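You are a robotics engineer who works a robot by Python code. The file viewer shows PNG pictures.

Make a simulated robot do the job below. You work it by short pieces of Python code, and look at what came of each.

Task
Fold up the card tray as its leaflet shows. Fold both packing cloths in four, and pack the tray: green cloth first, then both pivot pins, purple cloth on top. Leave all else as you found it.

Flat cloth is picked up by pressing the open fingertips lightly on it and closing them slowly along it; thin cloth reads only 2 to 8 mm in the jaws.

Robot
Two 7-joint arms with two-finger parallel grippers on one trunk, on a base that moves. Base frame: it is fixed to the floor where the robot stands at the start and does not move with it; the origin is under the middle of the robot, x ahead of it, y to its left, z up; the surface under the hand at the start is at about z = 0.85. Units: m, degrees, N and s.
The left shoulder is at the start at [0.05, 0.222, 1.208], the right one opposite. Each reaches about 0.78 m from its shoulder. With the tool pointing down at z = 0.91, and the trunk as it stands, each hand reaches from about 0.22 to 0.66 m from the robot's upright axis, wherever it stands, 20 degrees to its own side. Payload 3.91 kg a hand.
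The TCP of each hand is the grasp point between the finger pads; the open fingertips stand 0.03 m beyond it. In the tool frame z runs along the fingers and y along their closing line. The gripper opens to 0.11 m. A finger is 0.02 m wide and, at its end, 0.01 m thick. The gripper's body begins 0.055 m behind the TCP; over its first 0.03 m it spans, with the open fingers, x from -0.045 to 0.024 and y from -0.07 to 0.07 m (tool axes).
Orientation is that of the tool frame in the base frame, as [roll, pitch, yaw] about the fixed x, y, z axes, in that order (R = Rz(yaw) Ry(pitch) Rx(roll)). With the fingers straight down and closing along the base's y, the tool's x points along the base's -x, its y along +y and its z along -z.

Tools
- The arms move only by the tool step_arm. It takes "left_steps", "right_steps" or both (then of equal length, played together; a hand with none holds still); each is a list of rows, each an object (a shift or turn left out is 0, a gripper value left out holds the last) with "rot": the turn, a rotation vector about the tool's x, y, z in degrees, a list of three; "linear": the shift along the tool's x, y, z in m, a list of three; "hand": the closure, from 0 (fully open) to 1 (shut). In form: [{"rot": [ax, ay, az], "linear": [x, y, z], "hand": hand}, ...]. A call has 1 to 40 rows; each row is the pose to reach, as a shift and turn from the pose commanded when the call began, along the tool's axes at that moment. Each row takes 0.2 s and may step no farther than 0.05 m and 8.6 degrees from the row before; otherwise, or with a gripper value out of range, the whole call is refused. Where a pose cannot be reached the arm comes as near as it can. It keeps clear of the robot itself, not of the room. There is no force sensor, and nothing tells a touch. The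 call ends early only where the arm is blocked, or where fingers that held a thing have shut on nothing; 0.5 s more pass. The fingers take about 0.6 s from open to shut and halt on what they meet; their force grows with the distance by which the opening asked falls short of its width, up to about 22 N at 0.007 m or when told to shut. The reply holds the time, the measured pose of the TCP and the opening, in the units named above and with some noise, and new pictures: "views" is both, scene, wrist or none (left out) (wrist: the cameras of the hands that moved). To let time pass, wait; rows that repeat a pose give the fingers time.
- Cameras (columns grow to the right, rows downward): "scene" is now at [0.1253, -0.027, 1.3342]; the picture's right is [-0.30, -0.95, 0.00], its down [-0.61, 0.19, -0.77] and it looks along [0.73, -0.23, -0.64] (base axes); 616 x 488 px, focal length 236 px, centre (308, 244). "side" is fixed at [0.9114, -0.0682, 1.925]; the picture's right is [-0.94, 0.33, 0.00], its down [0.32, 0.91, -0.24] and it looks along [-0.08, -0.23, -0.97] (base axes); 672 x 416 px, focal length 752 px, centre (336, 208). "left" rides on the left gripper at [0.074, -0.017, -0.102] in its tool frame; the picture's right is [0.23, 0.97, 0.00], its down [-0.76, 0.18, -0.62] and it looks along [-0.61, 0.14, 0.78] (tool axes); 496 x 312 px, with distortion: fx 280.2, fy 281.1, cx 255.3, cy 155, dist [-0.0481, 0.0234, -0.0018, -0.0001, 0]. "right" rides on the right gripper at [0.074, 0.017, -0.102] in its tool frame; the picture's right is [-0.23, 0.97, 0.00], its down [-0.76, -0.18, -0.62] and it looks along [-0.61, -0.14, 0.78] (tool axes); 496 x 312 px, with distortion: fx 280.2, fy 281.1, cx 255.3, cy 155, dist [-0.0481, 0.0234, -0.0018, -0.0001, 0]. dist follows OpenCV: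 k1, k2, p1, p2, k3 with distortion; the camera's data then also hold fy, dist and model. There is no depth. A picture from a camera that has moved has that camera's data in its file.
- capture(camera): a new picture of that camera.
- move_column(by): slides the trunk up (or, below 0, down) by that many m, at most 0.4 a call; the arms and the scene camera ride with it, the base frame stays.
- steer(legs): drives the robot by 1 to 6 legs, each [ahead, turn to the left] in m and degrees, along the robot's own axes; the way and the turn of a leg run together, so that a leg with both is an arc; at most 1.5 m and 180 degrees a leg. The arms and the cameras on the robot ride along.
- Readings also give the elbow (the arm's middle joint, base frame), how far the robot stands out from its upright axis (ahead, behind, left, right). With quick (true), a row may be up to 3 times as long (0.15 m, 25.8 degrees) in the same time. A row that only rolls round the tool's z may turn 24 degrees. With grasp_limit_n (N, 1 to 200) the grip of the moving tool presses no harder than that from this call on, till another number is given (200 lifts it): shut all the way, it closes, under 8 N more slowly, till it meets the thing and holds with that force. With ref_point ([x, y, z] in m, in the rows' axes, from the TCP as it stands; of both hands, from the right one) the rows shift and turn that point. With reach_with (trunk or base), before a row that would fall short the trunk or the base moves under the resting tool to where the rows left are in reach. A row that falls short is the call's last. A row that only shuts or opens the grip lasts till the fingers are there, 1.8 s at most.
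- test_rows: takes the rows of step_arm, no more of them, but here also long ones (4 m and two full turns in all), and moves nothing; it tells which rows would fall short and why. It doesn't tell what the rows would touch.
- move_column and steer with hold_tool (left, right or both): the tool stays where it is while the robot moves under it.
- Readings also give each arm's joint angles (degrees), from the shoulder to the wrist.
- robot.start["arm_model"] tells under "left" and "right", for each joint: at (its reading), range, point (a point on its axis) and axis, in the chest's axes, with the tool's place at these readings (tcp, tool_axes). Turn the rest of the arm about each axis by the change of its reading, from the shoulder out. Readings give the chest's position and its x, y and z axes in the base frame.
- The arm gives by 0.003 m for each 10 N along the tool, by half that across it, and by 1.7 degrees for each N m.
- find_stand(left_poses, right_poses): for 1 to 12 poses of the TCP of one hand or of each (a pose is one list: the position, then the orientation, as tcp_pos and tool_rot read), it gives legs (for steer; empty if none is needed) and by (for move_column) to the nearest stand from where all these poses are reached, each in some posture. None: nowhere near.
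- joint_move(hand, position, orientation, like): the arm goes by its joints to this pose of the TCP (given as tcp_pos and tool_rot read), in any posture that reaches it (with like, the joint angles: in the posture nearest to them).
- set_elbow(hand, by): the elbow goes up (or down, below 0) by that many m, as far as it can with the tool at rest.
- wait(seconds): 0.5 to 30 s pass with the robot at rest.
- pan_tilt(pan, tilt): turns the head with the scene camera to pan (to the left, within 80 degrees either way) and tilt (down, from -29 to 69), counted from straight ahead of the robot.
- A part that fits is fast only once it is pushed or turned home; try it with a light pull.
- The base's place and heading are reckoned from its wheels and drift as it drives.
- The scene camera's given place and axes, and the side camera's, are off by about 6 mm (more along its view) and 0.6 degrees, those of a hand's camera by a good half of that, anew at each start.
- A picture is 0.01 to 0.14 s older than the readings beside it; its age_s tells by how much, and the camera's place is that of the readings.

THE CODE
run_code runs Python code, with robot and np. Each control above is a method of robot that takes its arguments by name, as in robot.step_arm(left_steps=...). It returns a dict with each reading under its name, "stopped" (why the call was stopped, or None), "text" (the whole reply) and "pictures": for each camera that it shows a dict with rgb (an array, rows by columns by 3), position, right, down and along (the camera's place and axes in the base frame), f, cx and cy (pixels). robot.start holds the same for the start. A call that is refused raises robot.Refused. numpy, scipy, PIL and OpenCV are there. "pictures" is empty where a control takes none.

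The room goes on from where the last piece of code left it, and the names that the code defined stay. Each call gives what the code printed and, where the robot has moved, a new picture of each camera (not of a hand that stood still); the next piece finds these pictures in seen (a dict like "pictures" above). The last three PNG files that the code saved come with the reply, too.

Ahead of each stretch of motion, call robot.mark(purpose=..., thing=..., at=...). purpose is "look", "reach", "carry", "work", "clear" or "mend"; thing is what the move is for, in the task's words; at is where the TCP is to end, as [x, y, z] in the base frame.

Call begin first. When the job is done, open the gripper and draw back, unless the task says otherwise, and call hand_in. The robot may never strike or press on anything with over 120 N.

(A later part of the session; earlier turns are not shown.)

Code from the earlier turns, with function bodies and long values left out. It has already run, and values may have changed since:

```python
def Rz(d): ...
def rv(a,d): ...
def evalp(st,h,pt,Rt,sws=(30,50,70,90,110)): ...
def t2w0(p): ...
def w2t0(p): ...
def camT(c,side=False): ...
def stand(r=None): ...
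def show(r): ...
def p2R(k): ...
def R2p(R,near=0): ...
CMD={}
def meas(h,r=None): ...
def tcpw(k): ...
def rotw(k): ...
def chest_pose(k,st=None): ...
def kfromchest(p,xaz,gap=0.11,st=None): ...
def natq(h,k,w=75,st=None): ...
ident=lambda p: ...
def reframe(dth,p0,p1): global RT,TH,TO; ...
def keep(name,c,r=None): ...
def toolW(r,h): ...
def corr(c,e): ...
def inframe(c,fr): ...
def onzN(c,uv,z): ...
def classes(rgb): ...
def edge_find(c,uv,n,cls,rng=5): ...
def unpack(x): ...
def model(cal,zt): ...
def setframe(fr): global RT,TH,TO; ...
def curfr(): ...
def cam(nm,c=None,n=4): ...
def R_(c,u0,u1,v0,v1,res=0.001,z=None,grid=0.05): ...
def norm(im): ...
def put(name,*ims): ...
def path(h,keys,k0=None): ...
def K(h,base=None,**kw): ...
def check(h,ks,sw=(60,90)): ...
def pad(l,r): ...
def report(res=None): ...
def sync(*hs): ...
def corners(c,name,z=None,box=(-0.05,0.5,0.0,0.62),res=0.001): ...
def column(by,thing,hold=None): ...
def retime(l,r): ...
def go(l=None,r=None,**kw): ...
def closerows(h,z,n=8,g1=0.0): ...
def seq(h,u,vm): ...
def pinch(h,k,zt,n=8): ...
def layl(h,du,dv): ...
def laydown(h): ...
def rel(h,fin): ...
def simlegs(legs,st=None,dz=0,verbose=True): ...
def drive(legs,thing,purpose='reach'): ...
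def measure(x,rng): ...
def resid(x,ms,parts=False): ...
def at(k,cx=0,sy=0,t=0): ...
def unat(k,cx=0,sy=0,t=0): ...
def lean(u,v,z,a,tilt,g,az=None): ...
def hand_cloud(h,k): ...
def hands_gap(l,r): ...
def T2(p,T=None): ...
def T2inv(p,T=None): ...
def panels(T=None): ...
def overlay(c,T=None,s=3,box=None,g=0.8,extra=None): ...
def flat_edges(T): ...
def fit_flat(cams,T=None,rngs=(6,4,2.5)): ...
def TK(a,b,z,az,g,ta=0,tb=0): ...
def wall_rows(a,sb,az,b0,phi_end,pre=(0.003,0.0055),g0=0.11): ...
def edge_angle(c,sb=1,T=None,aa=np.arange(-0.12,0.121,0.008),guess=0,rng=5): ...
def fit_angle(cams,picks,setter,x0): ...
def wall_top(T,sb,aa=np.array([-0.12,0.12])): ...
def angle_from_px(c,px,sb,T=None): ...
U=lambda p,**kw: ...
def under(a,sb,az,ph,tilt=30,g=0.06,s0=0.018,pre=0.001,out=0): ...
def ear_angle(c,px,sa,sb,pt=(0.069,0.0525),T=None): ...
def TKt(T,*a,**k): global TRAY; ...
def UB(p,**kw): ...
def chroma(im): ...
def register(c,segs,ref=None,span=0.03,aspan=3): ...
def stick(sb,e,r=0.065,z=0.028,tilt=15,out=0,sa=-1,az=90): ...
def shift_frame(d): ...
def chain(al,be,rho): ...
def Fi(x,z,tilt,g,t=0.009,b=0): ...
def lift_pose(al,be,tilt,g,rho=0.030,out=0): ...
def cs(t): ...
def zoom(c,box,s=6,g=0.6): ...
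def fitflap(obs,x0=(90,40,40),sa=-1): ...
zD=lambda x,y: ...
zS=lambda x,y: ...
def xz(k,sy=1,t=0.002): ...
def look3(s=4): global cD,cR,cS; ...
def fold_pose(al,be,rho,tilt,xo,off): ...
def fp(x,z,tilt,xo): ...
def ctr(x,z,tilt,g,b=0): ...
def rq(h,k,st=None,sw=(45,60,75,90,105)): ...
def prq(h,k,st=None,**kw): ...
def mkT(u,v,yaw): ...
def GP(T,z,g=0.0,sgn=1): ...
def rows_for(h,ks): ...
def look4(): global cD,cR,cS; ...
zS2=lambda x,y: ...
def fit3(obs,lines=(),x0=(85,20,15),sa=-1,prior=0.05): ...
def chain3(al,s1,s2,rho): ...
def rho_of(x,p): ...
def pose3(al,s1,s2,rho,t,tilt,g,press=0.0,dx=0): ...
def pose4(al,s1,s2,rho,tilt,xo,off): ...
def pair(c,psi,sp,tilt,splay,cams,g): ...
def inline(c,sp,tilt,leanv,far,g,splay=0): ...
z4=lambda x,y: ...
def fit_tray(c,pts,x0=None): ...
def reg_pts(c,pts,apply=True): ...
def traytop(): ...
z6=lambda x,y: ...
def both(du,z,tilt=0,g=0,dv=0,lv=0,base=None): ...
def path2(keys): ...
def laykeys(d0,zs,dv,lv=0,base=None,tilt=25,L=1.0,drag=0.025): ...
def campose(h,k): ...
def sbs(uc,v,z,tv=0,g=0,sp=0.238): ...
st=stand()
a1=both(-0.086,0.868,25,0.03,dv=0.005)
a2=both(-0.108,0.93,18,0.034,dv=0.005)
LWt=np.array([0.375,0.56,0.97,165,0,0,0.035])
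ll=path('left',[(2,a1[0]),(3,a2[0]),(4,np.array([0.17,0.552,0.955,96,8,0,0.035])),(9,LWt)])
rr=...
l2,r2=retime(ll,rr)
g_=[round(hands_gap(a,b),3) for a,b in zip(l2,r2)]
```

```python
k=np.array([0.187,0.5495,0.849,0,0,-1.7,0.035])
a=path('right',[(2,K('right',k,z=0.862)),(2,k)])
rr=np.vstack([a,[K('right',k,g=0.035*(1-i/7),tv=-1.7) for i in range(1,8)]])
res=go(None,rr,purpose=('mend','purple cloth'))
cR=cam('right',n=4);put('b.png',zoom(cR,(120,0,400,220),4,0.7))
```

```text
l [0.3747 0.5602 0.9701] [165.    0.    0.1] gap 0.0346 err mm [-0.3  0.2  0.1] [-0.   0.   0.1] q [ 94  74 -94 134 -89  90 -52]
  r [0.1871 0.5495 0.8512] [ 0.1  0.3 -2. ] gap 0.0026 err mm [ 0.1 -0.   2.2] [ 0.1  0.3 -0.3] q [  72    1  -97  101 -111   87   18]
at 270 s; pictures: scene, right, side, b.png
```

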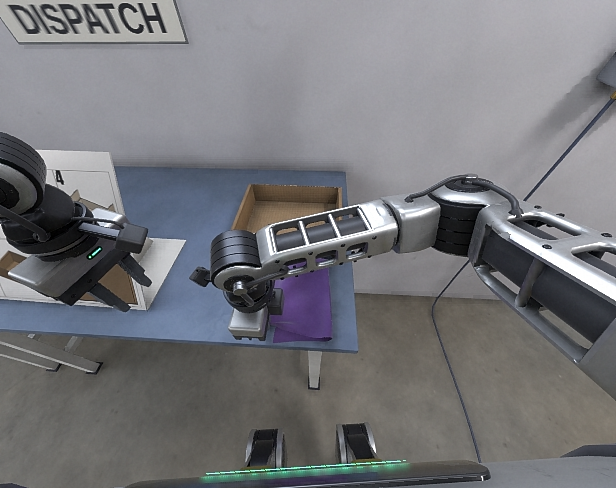

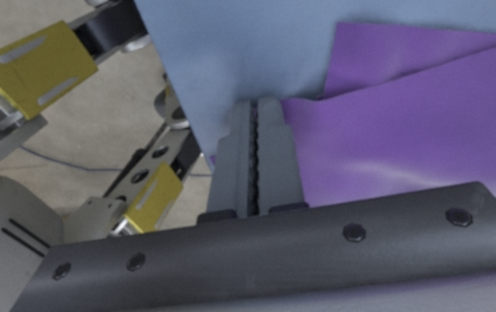

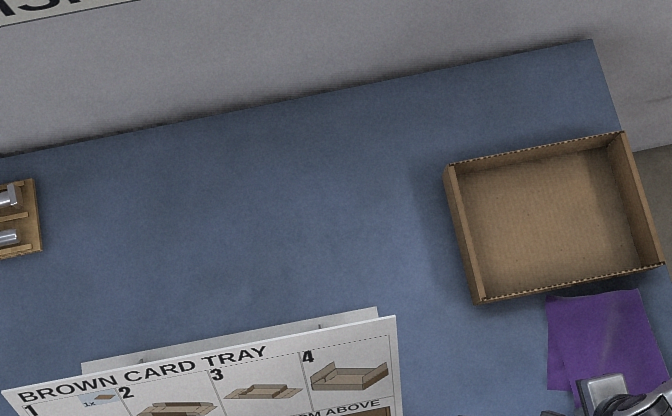

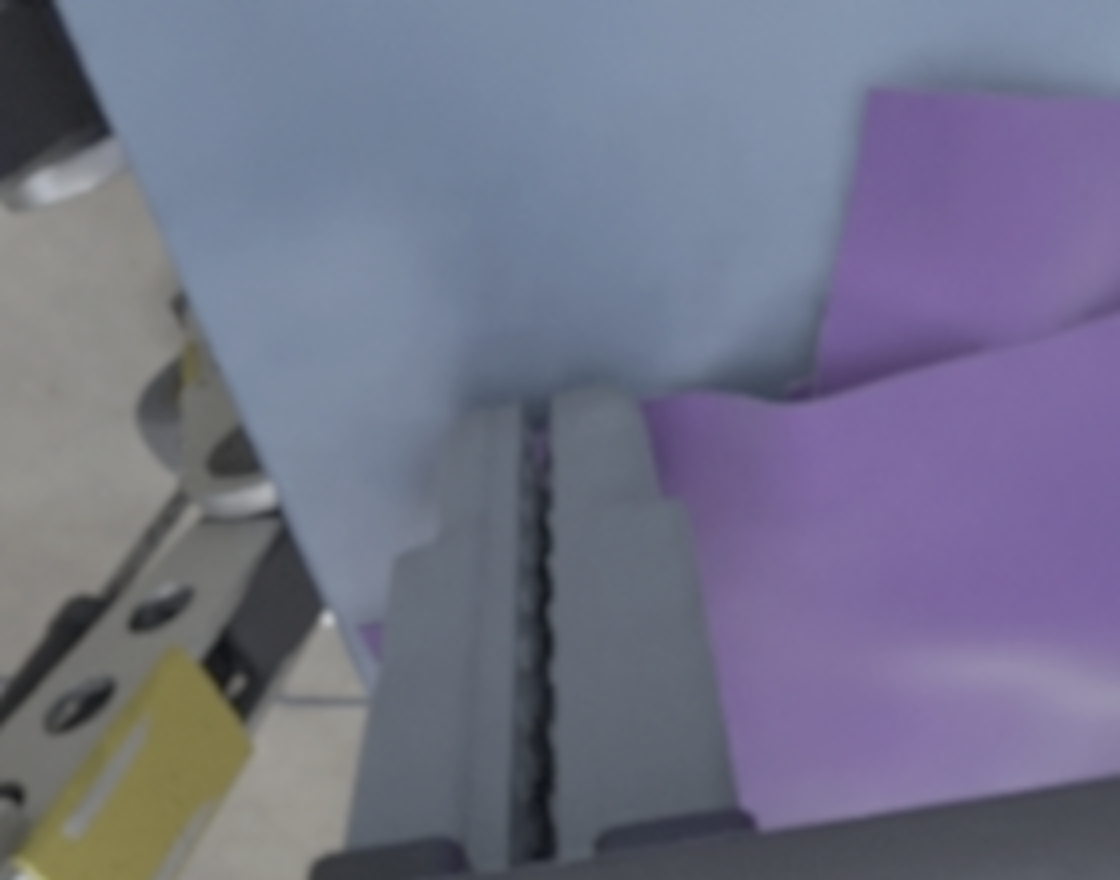

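```python
R1=lambda u,v,z:np.array([u,v,z,0,0,0,0.0])
rr=path('right',[(3,R1(0.172,0.546,0.892)),(3,R1(0.115,0.54,0.948)),(3,R1(0.035,0.535,0.955)),(4,R1(-0.045,0.53,0.915))])
ll=np.vstack([[CMD['left']]*6,path('left',[(5,np.array([0.25,0.562,0.93,178,0,0,0.035])),(4,np.array([0.19,0.565,0.89,180,0,0,0.035]))])])
l2,r2=retime(ll,rr);g_=[round(hands_gap(a,b),3) for a,b in zip(l2,r2)];print(g_);go(ll,rr,test=True)
if min(g_)>0.02:
    res=go(ll,rr,purpose=('mend','purple cloth','r'))
    cS=cam('scene',n=6);cL=cam('left',n=6);cD=cam('side',n=6)
    put('a.png',R_(cS,-0.05,0.25,0.35,0.62,0.0005,0.852,0.05),R_(cL,-0.05,0.25,0.35,0.62,0.0005,0.852,0.05))
    put('b.png',zoom(cL,(0,0,496,312),2,0.7))
```

```text
[np.float64(0.033), np.float64(0.037), np.float64(0.04), np.float64(0.018), np.float64(0.022), np.float64(0.044), np.float64(0.06), np.float64(0.064), np.float64(0.058), np.float64(0.054), np.float64(0.056), np.float64(0.056), np.float64(0.047), np.float64(0.031), np.float64(0.026)]
left: stand 0.088 wall 0.502 chest 0.091 jointmargin 8 step 0.034/3.7 n=15
right: stand 0.161 wall 0.437 chest 0.098 jointmargin 9 step 0.031/0.8 n=15
every row is in reach
at 270 s; pictures: scene, side
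```

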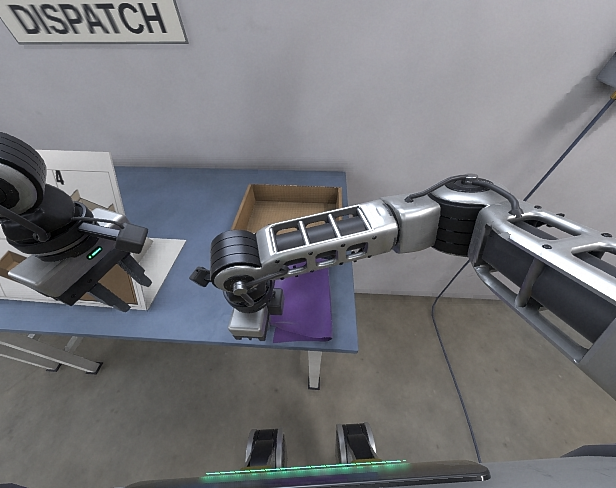

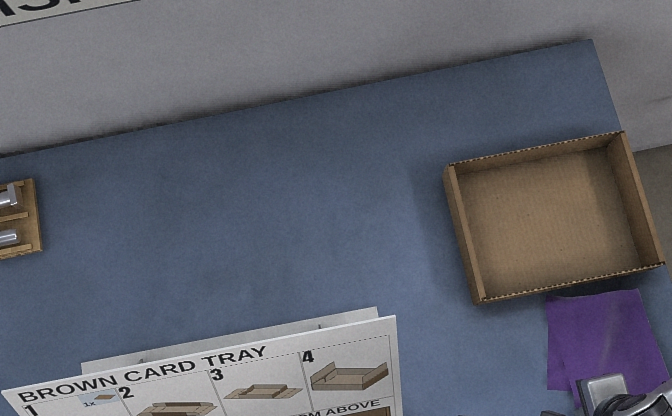

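```python
rr=path('right',[(3,R1(0.16,0.546,0.888)),(3,R1(0.10,0.54,0.94)),(3,R1(0.03,0.535,0.952)),(4,R1(-0.05,0.53,0.92))])
ll=np.vstack([[CMD['left']]*6,path('left',[(5,np.array([0.25,0.562,0.925,178,0,0,0.035])),(4,np.array([0.188,0.565,0.88,180,0,0,0.035]))])])
l2,r2=retime(ll,rr);g_=[round(hands_gap(a,b),3) for a,b in zip(l2,r2)];print(min(g_),hands_gap(np.array([0.16,0.568,0.85,180,0,0,0.035]),rr[-1]))
if min(g_)>0.02:
    res=go(ll,rr,purpose=('mend','purple cloth','r'))
    cS=cam('scene',n=6);cL=cam('left',n=6);cD=cam('side',n=6)
    put('a.png',R_(cS,-0.05,0.25,0.35,0.62,0.0005,0.852,0.05),R_(cL,-0.05,0.25,0.35,0.62,0.0005,0.852,0.05))
    put('b.png',zoom(cL,(0,0,496,312),2,0.7))
```

```text
0.028 0.03006659275674585
  l [0.1874 0.5644 0.8799] [180.3  -0.1   0.2] gap 0.0346 err mm [-0.6 -0.6 -0.1] [ 0.3 -0.1  0.2] q [  81   32 -101  128 -105   83    2]
  r [-0.0506  0.53    0.9199] [ 0.2 -0.2 -0.1] gap 0.0026 err mm [-0.6  0.  -0.1] [ 0.2 -0.2 -0.1] q [  76   52  -87  136 -101   91    0]
at 273 s; pictures: scene, right, left, side, a.png, b.png
```

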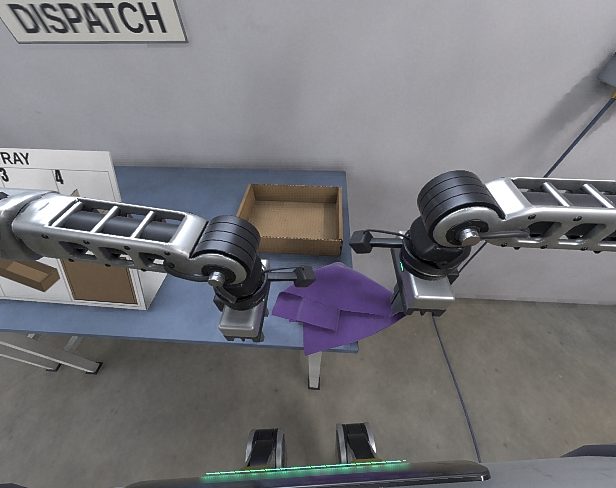

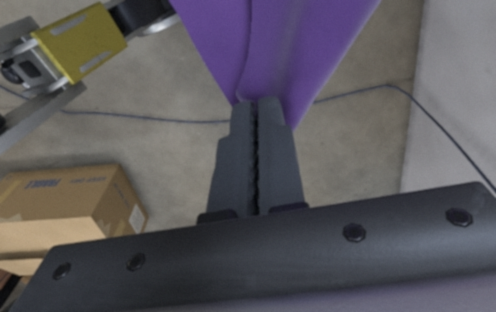

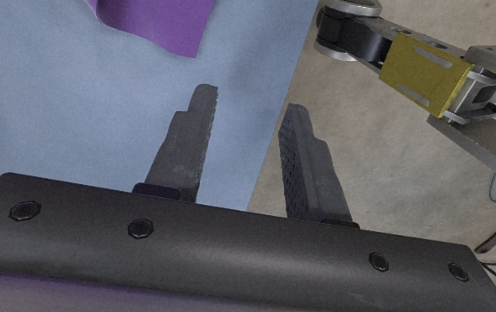

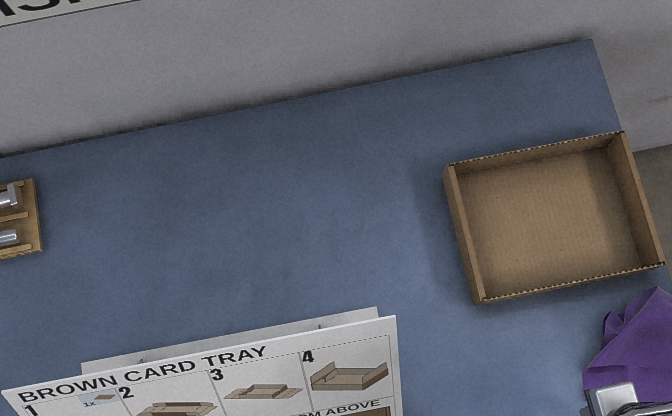

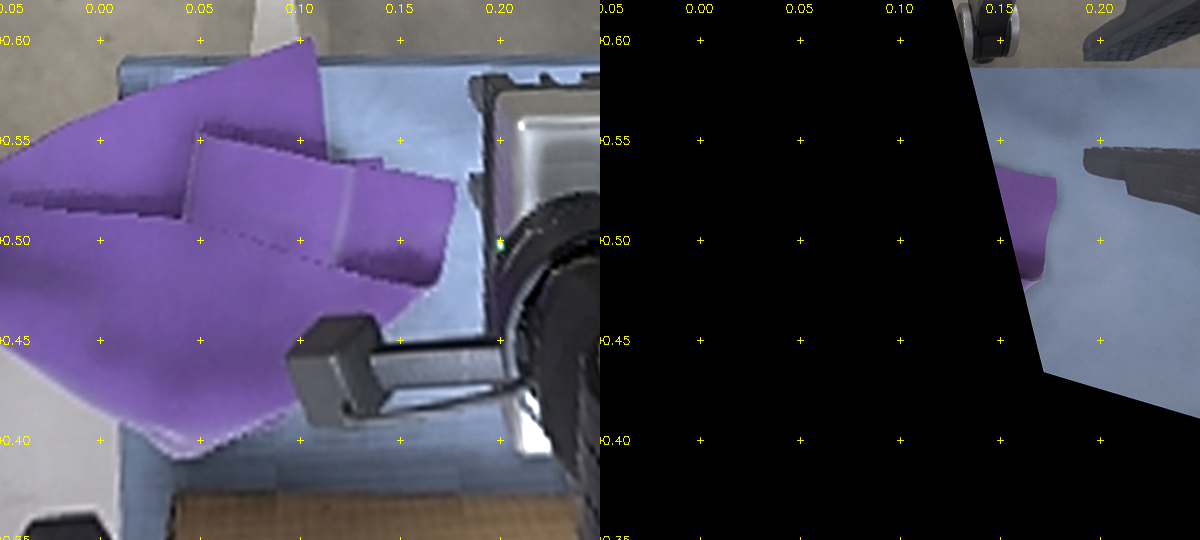

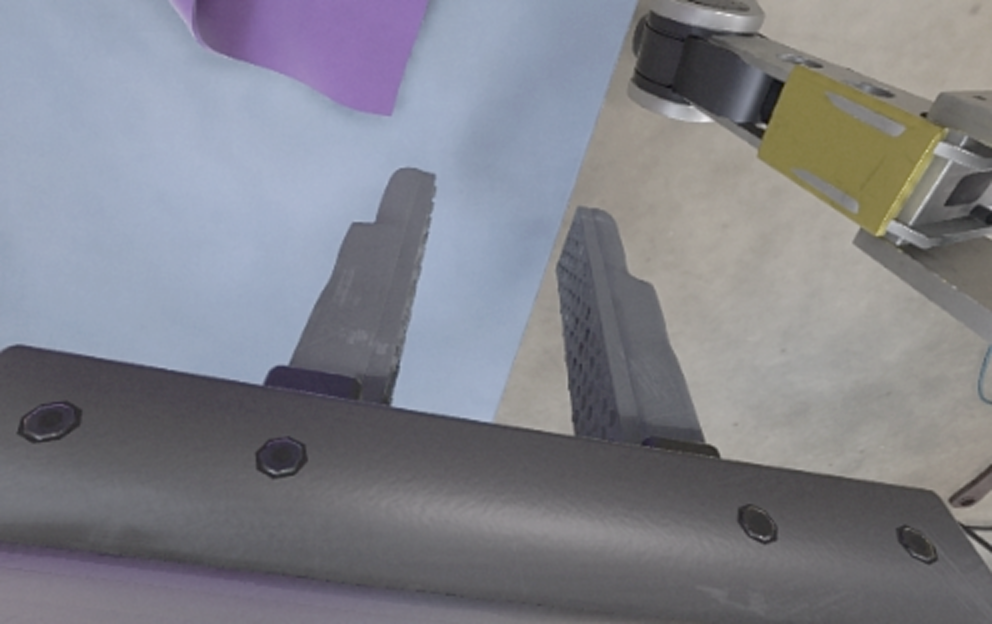

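```python
kL=np.array([0.094,0.583,0.8495,198,0,0,0.035])
for R_k in[np.array([-0.055,0.52,0.945,-15,0,0,0]),np.array([-0.055,0.515,0.945,-25,0,0,0]),np.array([-0.06,0.52,0.94,-20,5,0,0])]:
    print(hands_gap(kL,R_k));prq('right',R_k)
prq('left',kL)
put('a.png',zoom(cS,(250,250,430,370),6,0.7))
```

```text
0.023120231135652654
   r [ -0.055   0.52    0.945 -15.   ] m9 sw75 q[  65   51  -68  135 -100  102   12] stand0.395 wall0.465 chest0.108
0.016457396828194356
   r [ -0.055   0.515   0.945 -25.   ] m10 sw75 q[  65   51  -68  134 -100  102   21] stand0.398 wall0.463 chest0.116
0.027364012051803586
   r [ -0.06   0.52   0.94 -20.  ] m7 sw75 q[  60   56  -64  136 -100   97   12] stand0.414 wall0.466 chest0.109
   l [  0.094   0.583   0.85  198.   ] m25 sw90 q[  79   11 -105  118 -108   80   32] stand0.102 wall0.502 chest0.061
at 273 s; pictures: a.png
```

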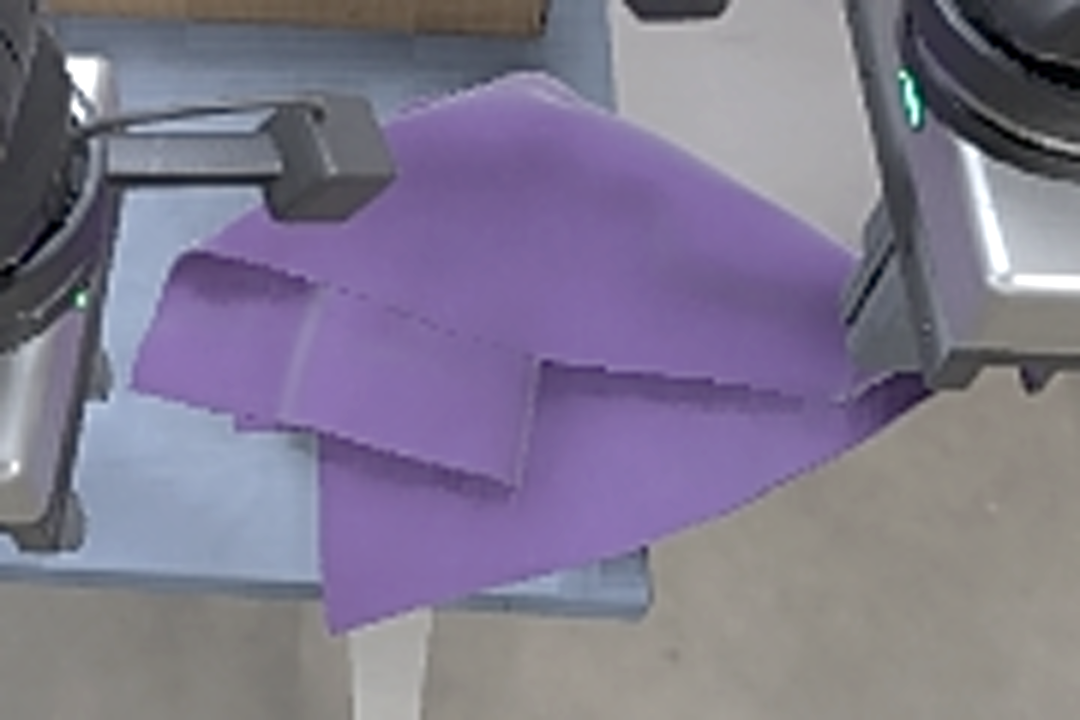

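```python
rr=path('right',[(4,np.array([-0.047,0.52,0.946,-10,0,0,0]))])
ll=path('left',[(4,K('left',kL,z=0.878,du=0.025,a=194)),(2,K('left',kL,z=0.864))])
l2,r2=retime(ll,rr);g_=[round(hands_gap(a,b),3) for a,b in zip(l2,r2)];print(g_)
if min(g_)>0.014:
    res=go(ll,rr,purpose=('mend','purple cloth'))
    cS=cam('scene',n=6);cL=cam('left',n=6)
    put('a.png',R_(cL,0.0,0.2,0.48,0.64,0.0003,0.851,0.02))
    put('b.png',zoom(cL,(0,0,496,312),2,0.7))
```

```text
[np.float64(0.021), np.float64(0.016), np.float64(0.03), np.float64(0.03), np.float64(0.02), np.float64(0.012)]
at 273 s; pictures: none, as the robot has not moved
```

```python
rr=path('right',[(3,np.array([-0.056,0.52,0.946,-15,0,0,0]))])
ll=path('left',[(5,K('left',kL,z=0.873,du=0.022,a=194)),(2,K('left',kL,z=0.862))])
l2,r2=retime(ll,rr);g_=[round(hands_gap(a,b),3) for a,b in zip(l2,r2)];print(g_)
if min(g_)>0.014:
    res=go(ll,rr,purpose=('mend','purple cloth'))
    cS=cam('scene',n=6);cL=cam('left',n=6)
    put('a.png',R_(cL,0.0,0.2,0.48,0.64,0.0003,0.851,0.02))
    put('b.png',zoom(cL,(0,0,496,312),2,0.7))
```

```text
[np.float64(0.026), np.float64(0.035), np.float64(0.042), np.float64(0.042), np.float64(0.035), np.float64(0.024), np.float64(0.019)]
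  l [0.094  0.5824 0.862 ] [198.2  -0.1   0.1] gap 0.0346 err mm [-0.  -0.6  0. ] [ 0.2 -0.1  0.1] q [  76   12 -100  119 -108   85   31]
  r [-0.0558  0.5205  0.9458] [-14.7  -0.1  -0.2] gap 0.0026 err mm [ 0.2  0.5 -0.2] [ 0.3 -0.1 -0.2] q [ 79  53 -83 135 -96  94  12]
at 275 s; pictures: scene, right, left, side, a.png, b.png
```

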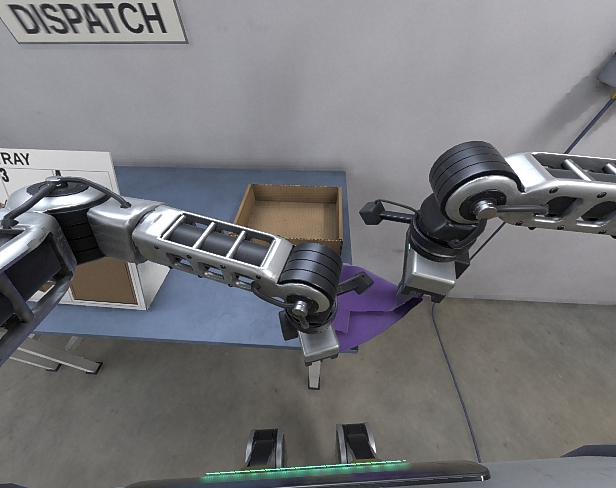

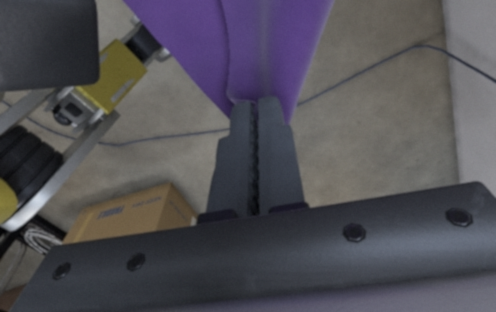

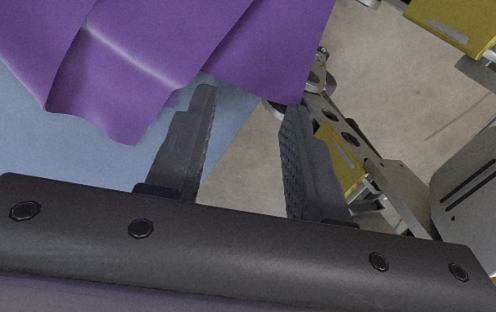

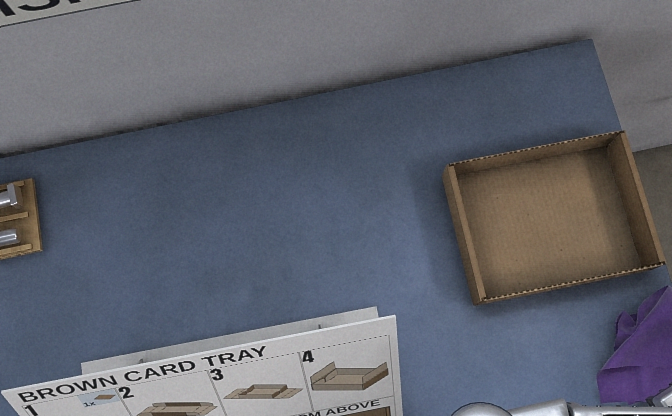

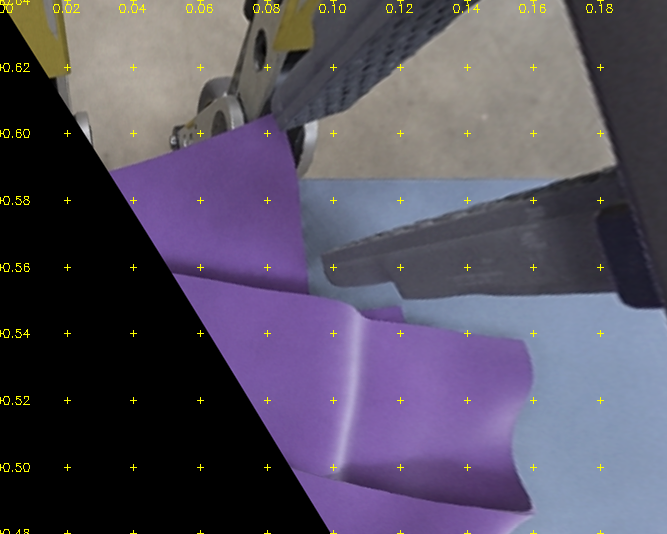

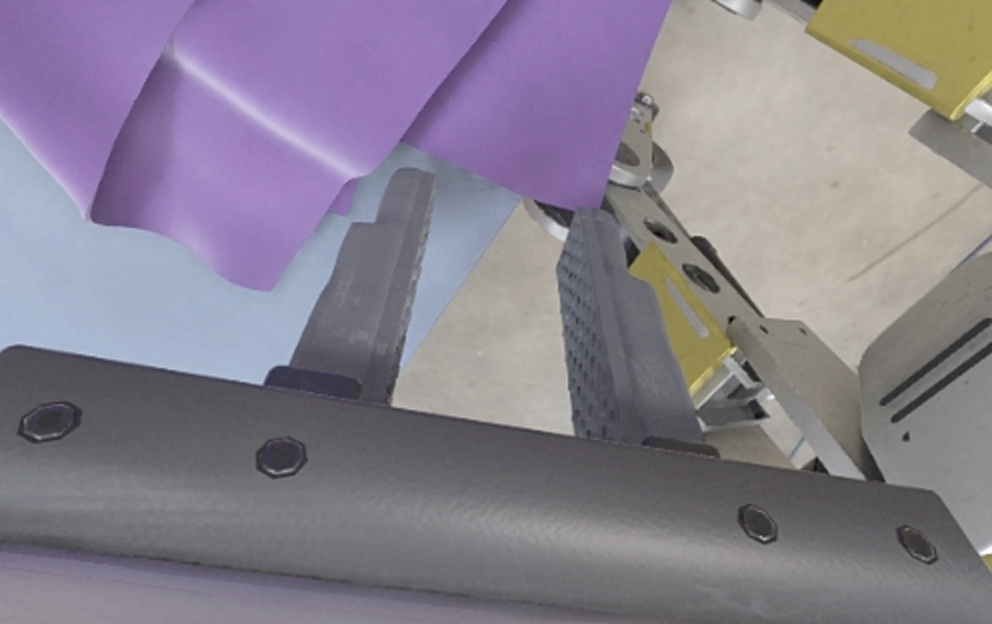

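```python
def Lpad(az,pad=(0.0805,0.5745),z=0.8493,g=0.035):
    n=Rz(az+90)[:2,0];return np.array([*(np.array(pad)-n*g/2),z,az,0,0,g])
for az in(170,175,180,185,190,198):
    print(az,np.round(Lpad(az)[:2],4),[round(hands_gap(Lpad(az,z=z),K('right',a=a_)),3) for z in(0.85,0.858) for a_ in(-15,-25)])
prq('left',Lpad(180))
```

```text
170 [0.0835 0.5917] [np.float64(0.019), np.float64(0.019), np.float64(0.013), np.float64(0.013)]
175 [0.082  0.5919] [np.float64(0.018), np.float64(0.02), np.float64(0.011), np.float64(0.014)]
180 [0.0805 0.592 ] [np.float64(0.017), np.float64(0.019), np.float64(0.009), np.float64(0.013)]
185 [0.079  0.5919] [np.float64(0.017), np.float64(0.016), np.float64(0.009), np.float64(0.009)]
190 [0.0775 0.5917] [np.float64(0.017), np.float64(0.018), np.float64(0.01), np.float64(0.011)]
198 [0.0751 0.5911] [np.float64(0.018), np.float64(0.016), np.float64(0.011), np.float64(0.008)]
   l [  0.08    0.592   0.849 180.   ] m26 sw90 q[  79    8 -106  118 -108   80   16] stand0.106 wall0.498 chest0.052
at 275 s; pictures: none, as the robot has not moved
```

```python
k1=Lpad(192,g=0.038)
ll=np.vstack([[K('left',k1,du=0.009,dv=-0.004,z=0.8555),K('left',k1,z=0.8535),k1,k1],path('left',[(6,K('left',k1,du=0.05,dv=-0.034))],k0=k1)])
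rr=np.vstack([[CMD['right']]*4,path('right',[(6,K('right',du=0.035,dv=-0.015))])])
print([round(hands_gap(a,b),3) for a,b in zip(ll,rr)])
res=go(ll,rr,purpose=('mend','purple cloth'))
cL=cam('left',n=6)
put('a.png',R_(cL,0.04,0.24,0.46,0.62,0.0003,0.851,0.02))
put('b.png',zoom(cL,(0,0,496,312),2,0.7))
```

```text
[np.float64(0.011), np.float64(0.013), np.float64(0.017), np.float64(0.017), np.float64(0.017), np.float64(0.017), np.float64(0.017), np.float64(0.019), np.float64(0.021), np.float64(0.021)]
  l [0.1254 0.5594 0.8514] [191.9  -0.3  -0.2] gap 0.0371 err mm [-1.2  0.3  2.1] [-0.1 -0.3 -0.2] q [  77   19 -102  119 -109   82   18]
  r [-0.0211  0.5051  0.946 ] [-14.7  -0.1  -0.2] gap 0.0026 err mm [-0.1  0.1  0. ] [ 0.3 -0.1 -0.2] q [ 79  45 -83 129 -97  94  15]
at 278 s; pictures: scene, right, left, side, a.png, b.png
```

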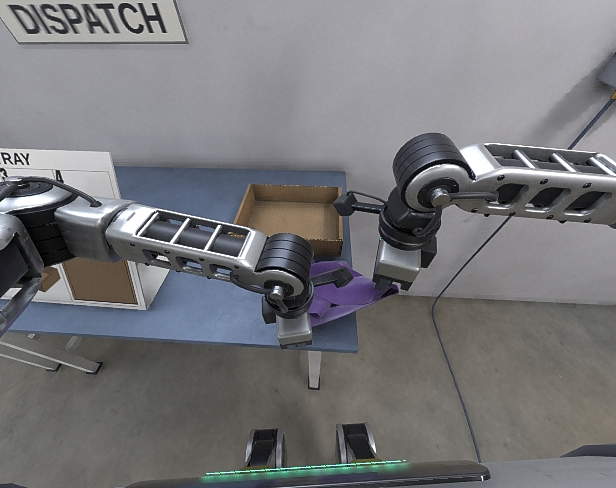

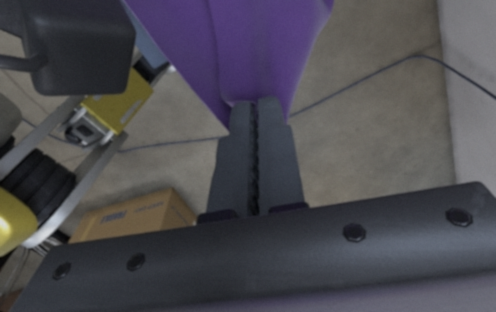

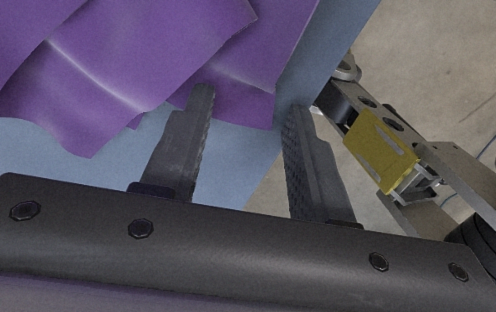

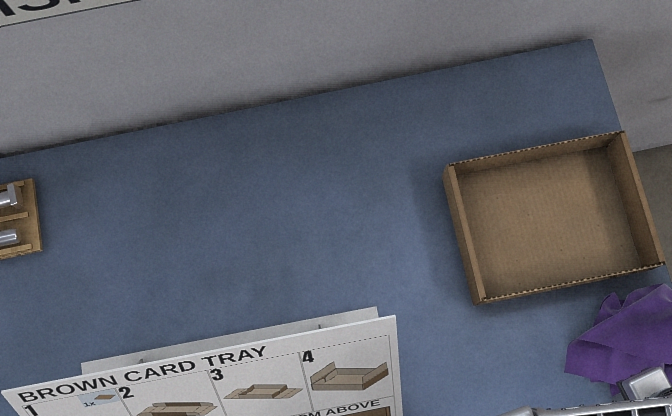

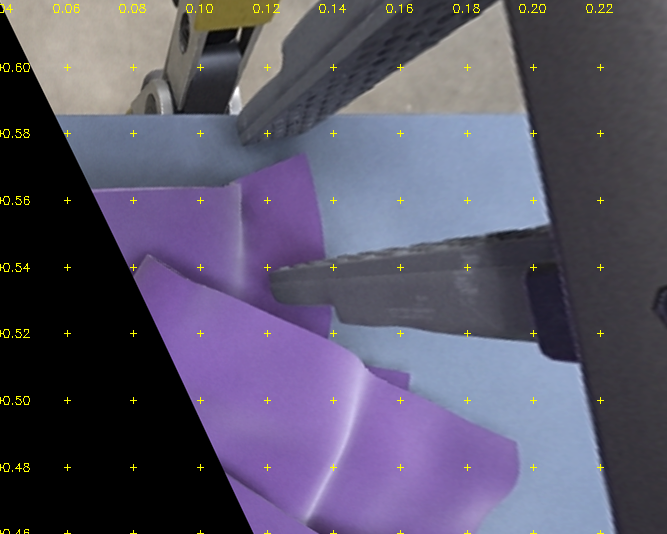

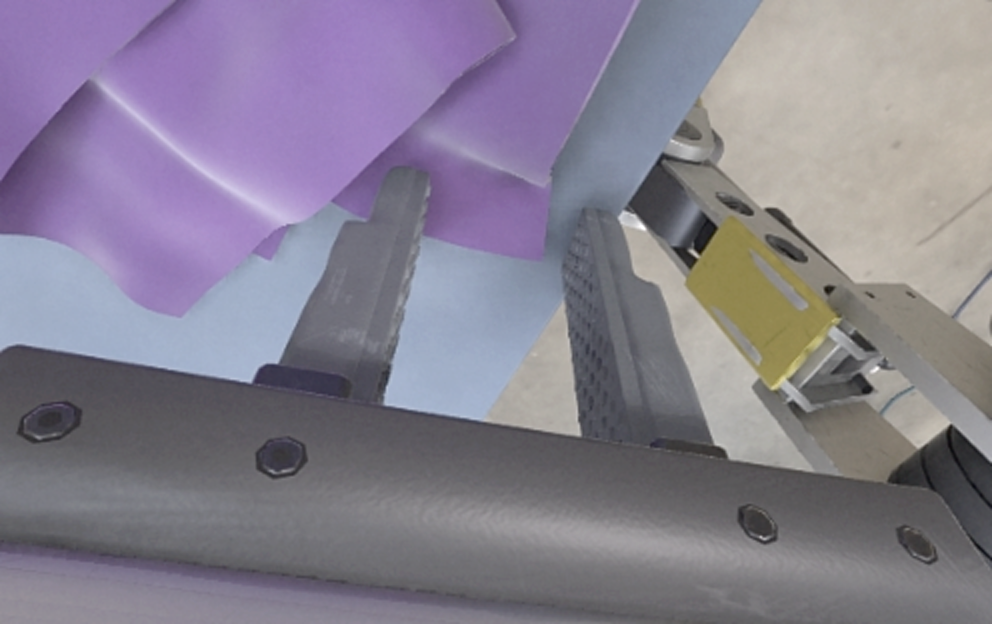

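```python
k=K('left',tv=-1.7,tu=0.35,z=0.849)
ll=np.array([K('left',k,g=0.038*(1-i/7)) for i in range(1,8)])
res=go(ll,None,purpose=('mend','purple cloth'))
cL=cam('left',n=4);put('b.png',zoom(cL,(100,0,380,220),4,0.7))
```

```text
l [0.126  0.5585 0.8513] [192.1   0.2  -1.7] gap 0.0061 err mm [-0.5 -0.6  2.3] [ 0.1 -0.2 -0. ] q [  77   19 -102  120 -111   82   20]
  r [-0.0213  0.505   0.946 ] [-14.7  -0.1  -0.2] gap 0.0026 err mm [-0.3  0.   0. ] [ 0.3 -0.1 -0.2] q [ 79  45 -83 129 -96  94  15]
at 289 s; pictures: scene, left, side, b.png
```

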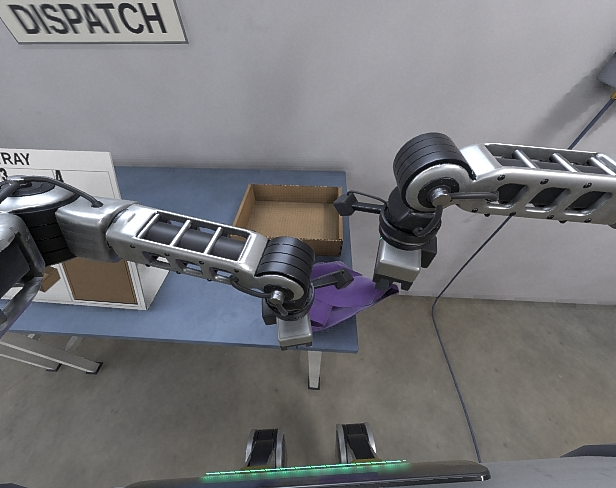

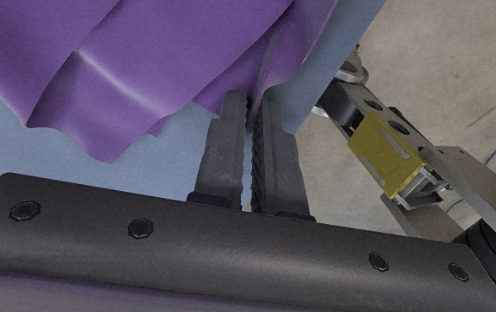

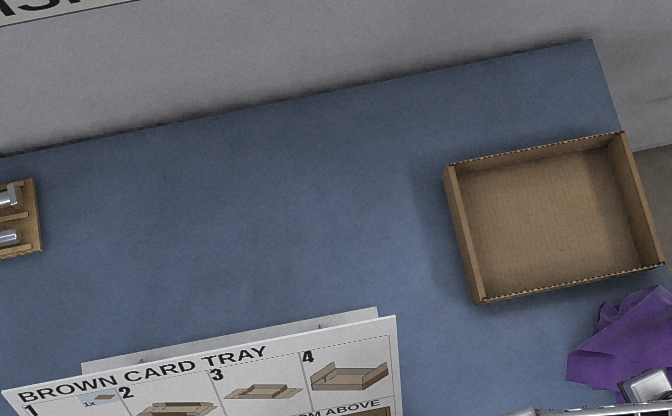

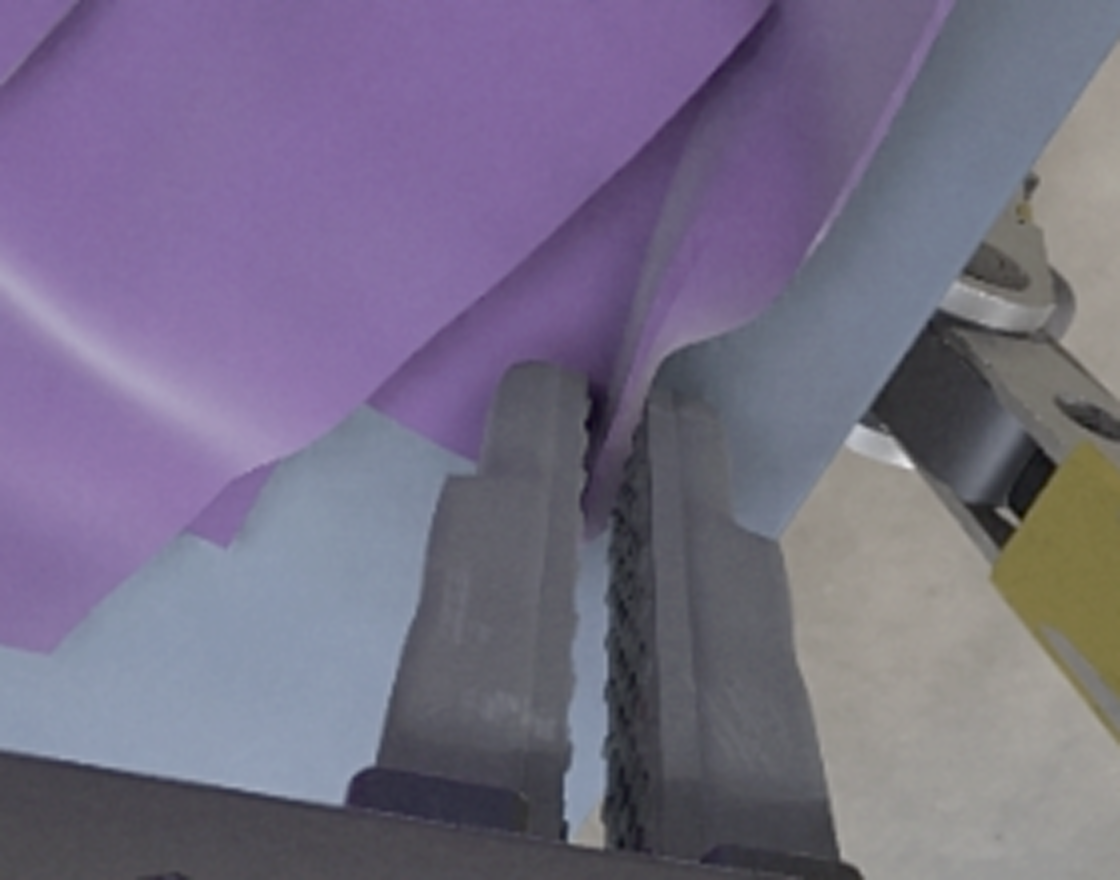

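```python
H=lambda u,v,z,a,tv=0,g=0.0:np.array([u,v,z,a,0,tv,g])
ll=path('left',[(3,H(0.185,0.548,0.875,186)),(4,H(0.255,0.52,0.98,180)),(7,H(0.283,0.51,1.19,180))])
rr=path('right',[(3,H(-0.015,0.505,0.96,-10)),(4,H(0.025,0.508,1.02,-2)),(7,H(0.047,0.51,1.19,0))])
print([round(hands_gap(a,b),3) for a,b in zip(ll,rr)],np.round(np.linalg.norm(ll[:,:3]-rr[:,:3],axis=1),3));go(ll,rr,test=True)
```

```text
[np.float64(0.025), np.float64(0.044), np.float64(0.046), np.float64(0.037), np.float64(0.029), np.float64(0.021), np.float64(0.021), np.float64(0.025), np.float64(0.025), np.float64(0.025), np.float64(0.027), np.float64(0.026), np.float64(0.026), np.float64(0.026)] [0.192 0.207 0.222 0.229 0.232 0.234 0.234 0.234 0.234 0.235 0.235 0.236 0.236 0.236]
left: stand 0.096 wall 0.452 chest 0.089 jointmargin 5 step 0.040/2.6 n=14
right: stand 0.324 wall 0.439 chest 0.127 jointmargin 5 step 0.033/2.5 n=14
every row is in reach
at 289 s; pictures: scene, side
```

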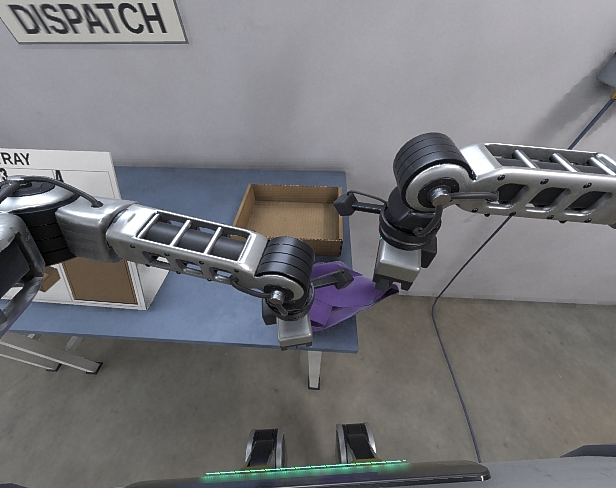

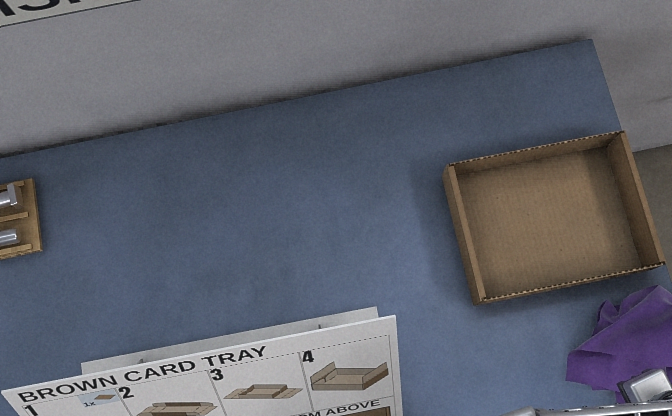

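```python
ll=path('left',[(3,H(0.185,0.548,0.875,186)),(4,H(0.255,0.52,0.98,180)),(8,H(0.283,0.545,1.183,180))])
rr=path('right',[(3,H(-0.015,0.505,0.96,-10)),(4,H(0.025,0.508,1.02,-2)),(8,H(0.047,0.545,1.183,0))])
go(ll,rr,test=True)
res=go(ll,rr,purpose=('mend','purple cloth'))
cS=cam('scene',n=4);cL=cam('left');cR=cam('right');cD=cam('side')
put('a.png',zoom(cS,(120,130,460,400),3,0.8))
```

```text
left: stand 0.096 wall 0.462 chest 0.089 jointmargin 6 step 0.036/2.6 n=15
right: stand 0.324 wall 0.438 chest 0.104 jointmargin 6 step 0.028/2.5 n=15
every row is in reach
  l [0.2757 0.5456 1.1829] [179.8  -1.6  -0.1] gap 0.0026 err mm [-7.3  0.6 -0.1] [-0.2 -1.6 -0.1] q [124  48 -84 115 -54 105 -22]
  r [0.0544 0.5448 1.1842] [-0.4  2.2  0.1] gap 0.0026 err mm [ 7.4 -0.2  1.2] [-0.4  2.2  0.1] q [120  27 -77 112 -54 101   9]
at 295 s; pictures: scene, right, left, side, a.png
```

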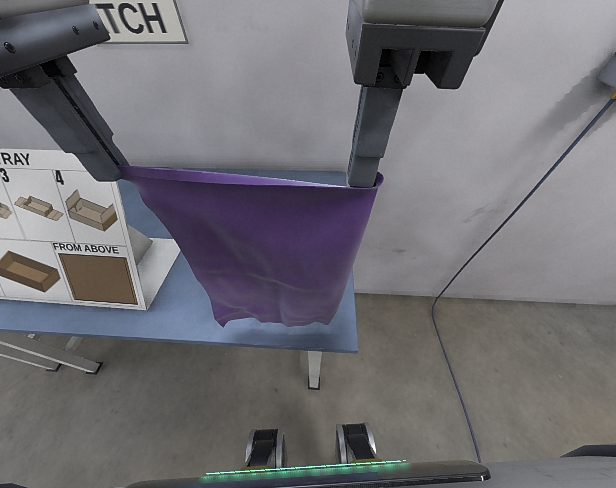

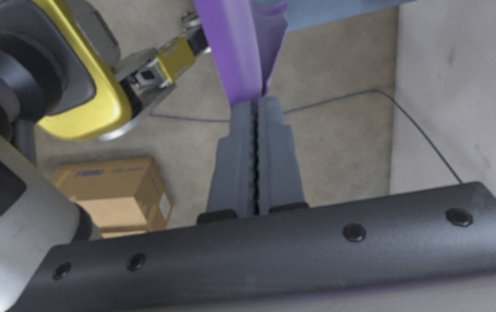

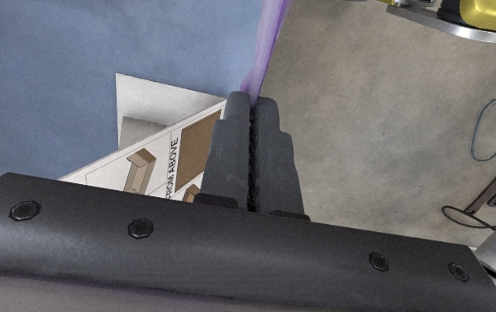

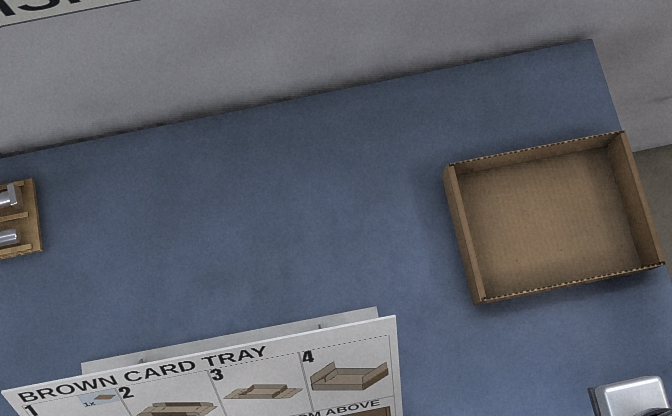

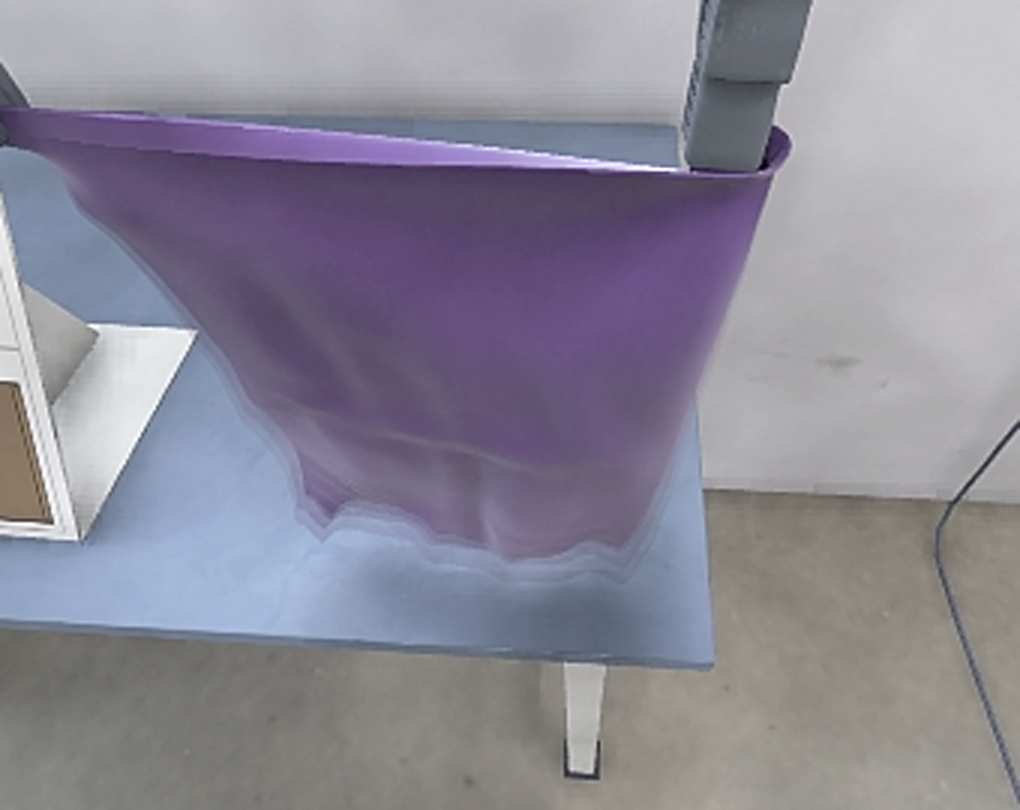

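```python
ll=path('left',[(2,H(0.275,0.545,1.183,180)),(10,H(0.278,0.545,1.18,180))])
rr=path('right',[(2,H(0.054,0.545,1.183,-12)),(10,H(0.05,0.54,1.18,-92))])
l2,r2=retime(ll,rr);print([round(hands_gap(a,b),3) for a,b in zip(l2,r2)]);go(ll,rr,test=True)
res=go(ll,rr,purpose=('mend','purple cloth','r'))
cS=cam('scene',n=1);cR=cam('right',n=1)
put('a.png',zoom(cS,(100,110,460,380),3,0.8));put('b.png',zoom(cR,(0,0,496,312),2,0.8))
```

```text
[np.float64(0.021), np.float64(0.014), np.float64(0.018), np.float64(0.023), np.float64(0.035), np.float64(0.05), np.float64(0.056), np.float64(0.05), np.float64(0.047), np.float64(0.047), np.float64(0.049), np.float64(0.051), np.float64(0.053), np.float64(0.053)]
left: stand 0.174 wall 0.487 chest 0.132 jointmargin 6 step 0.004/0.0 n=14
right: stand 0.368 wall 0.438 chest 0.106 jointmargin 6 step 0.003/7.8 n=14
every row is in reach
  l [0.2778 0.545  1.1795] [180.1   0.   -0. ] gap 0.0026 err mm [-0.2  0.  -0.5] [ 0.1  0.  -0. ] q [124  47 -84 115 -55 106 -22]
  r [0.05   0.5401 1.18  ] [-92.   -0.2  -0.1] gap 0.0026 err mm [-0.   0.1  0. ] [-0.  -0.2 -0.1] q [135  27 -95 111 -47  92  91]
at 302 s; pictures: scene, right, left, side, a.png, b.png
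```

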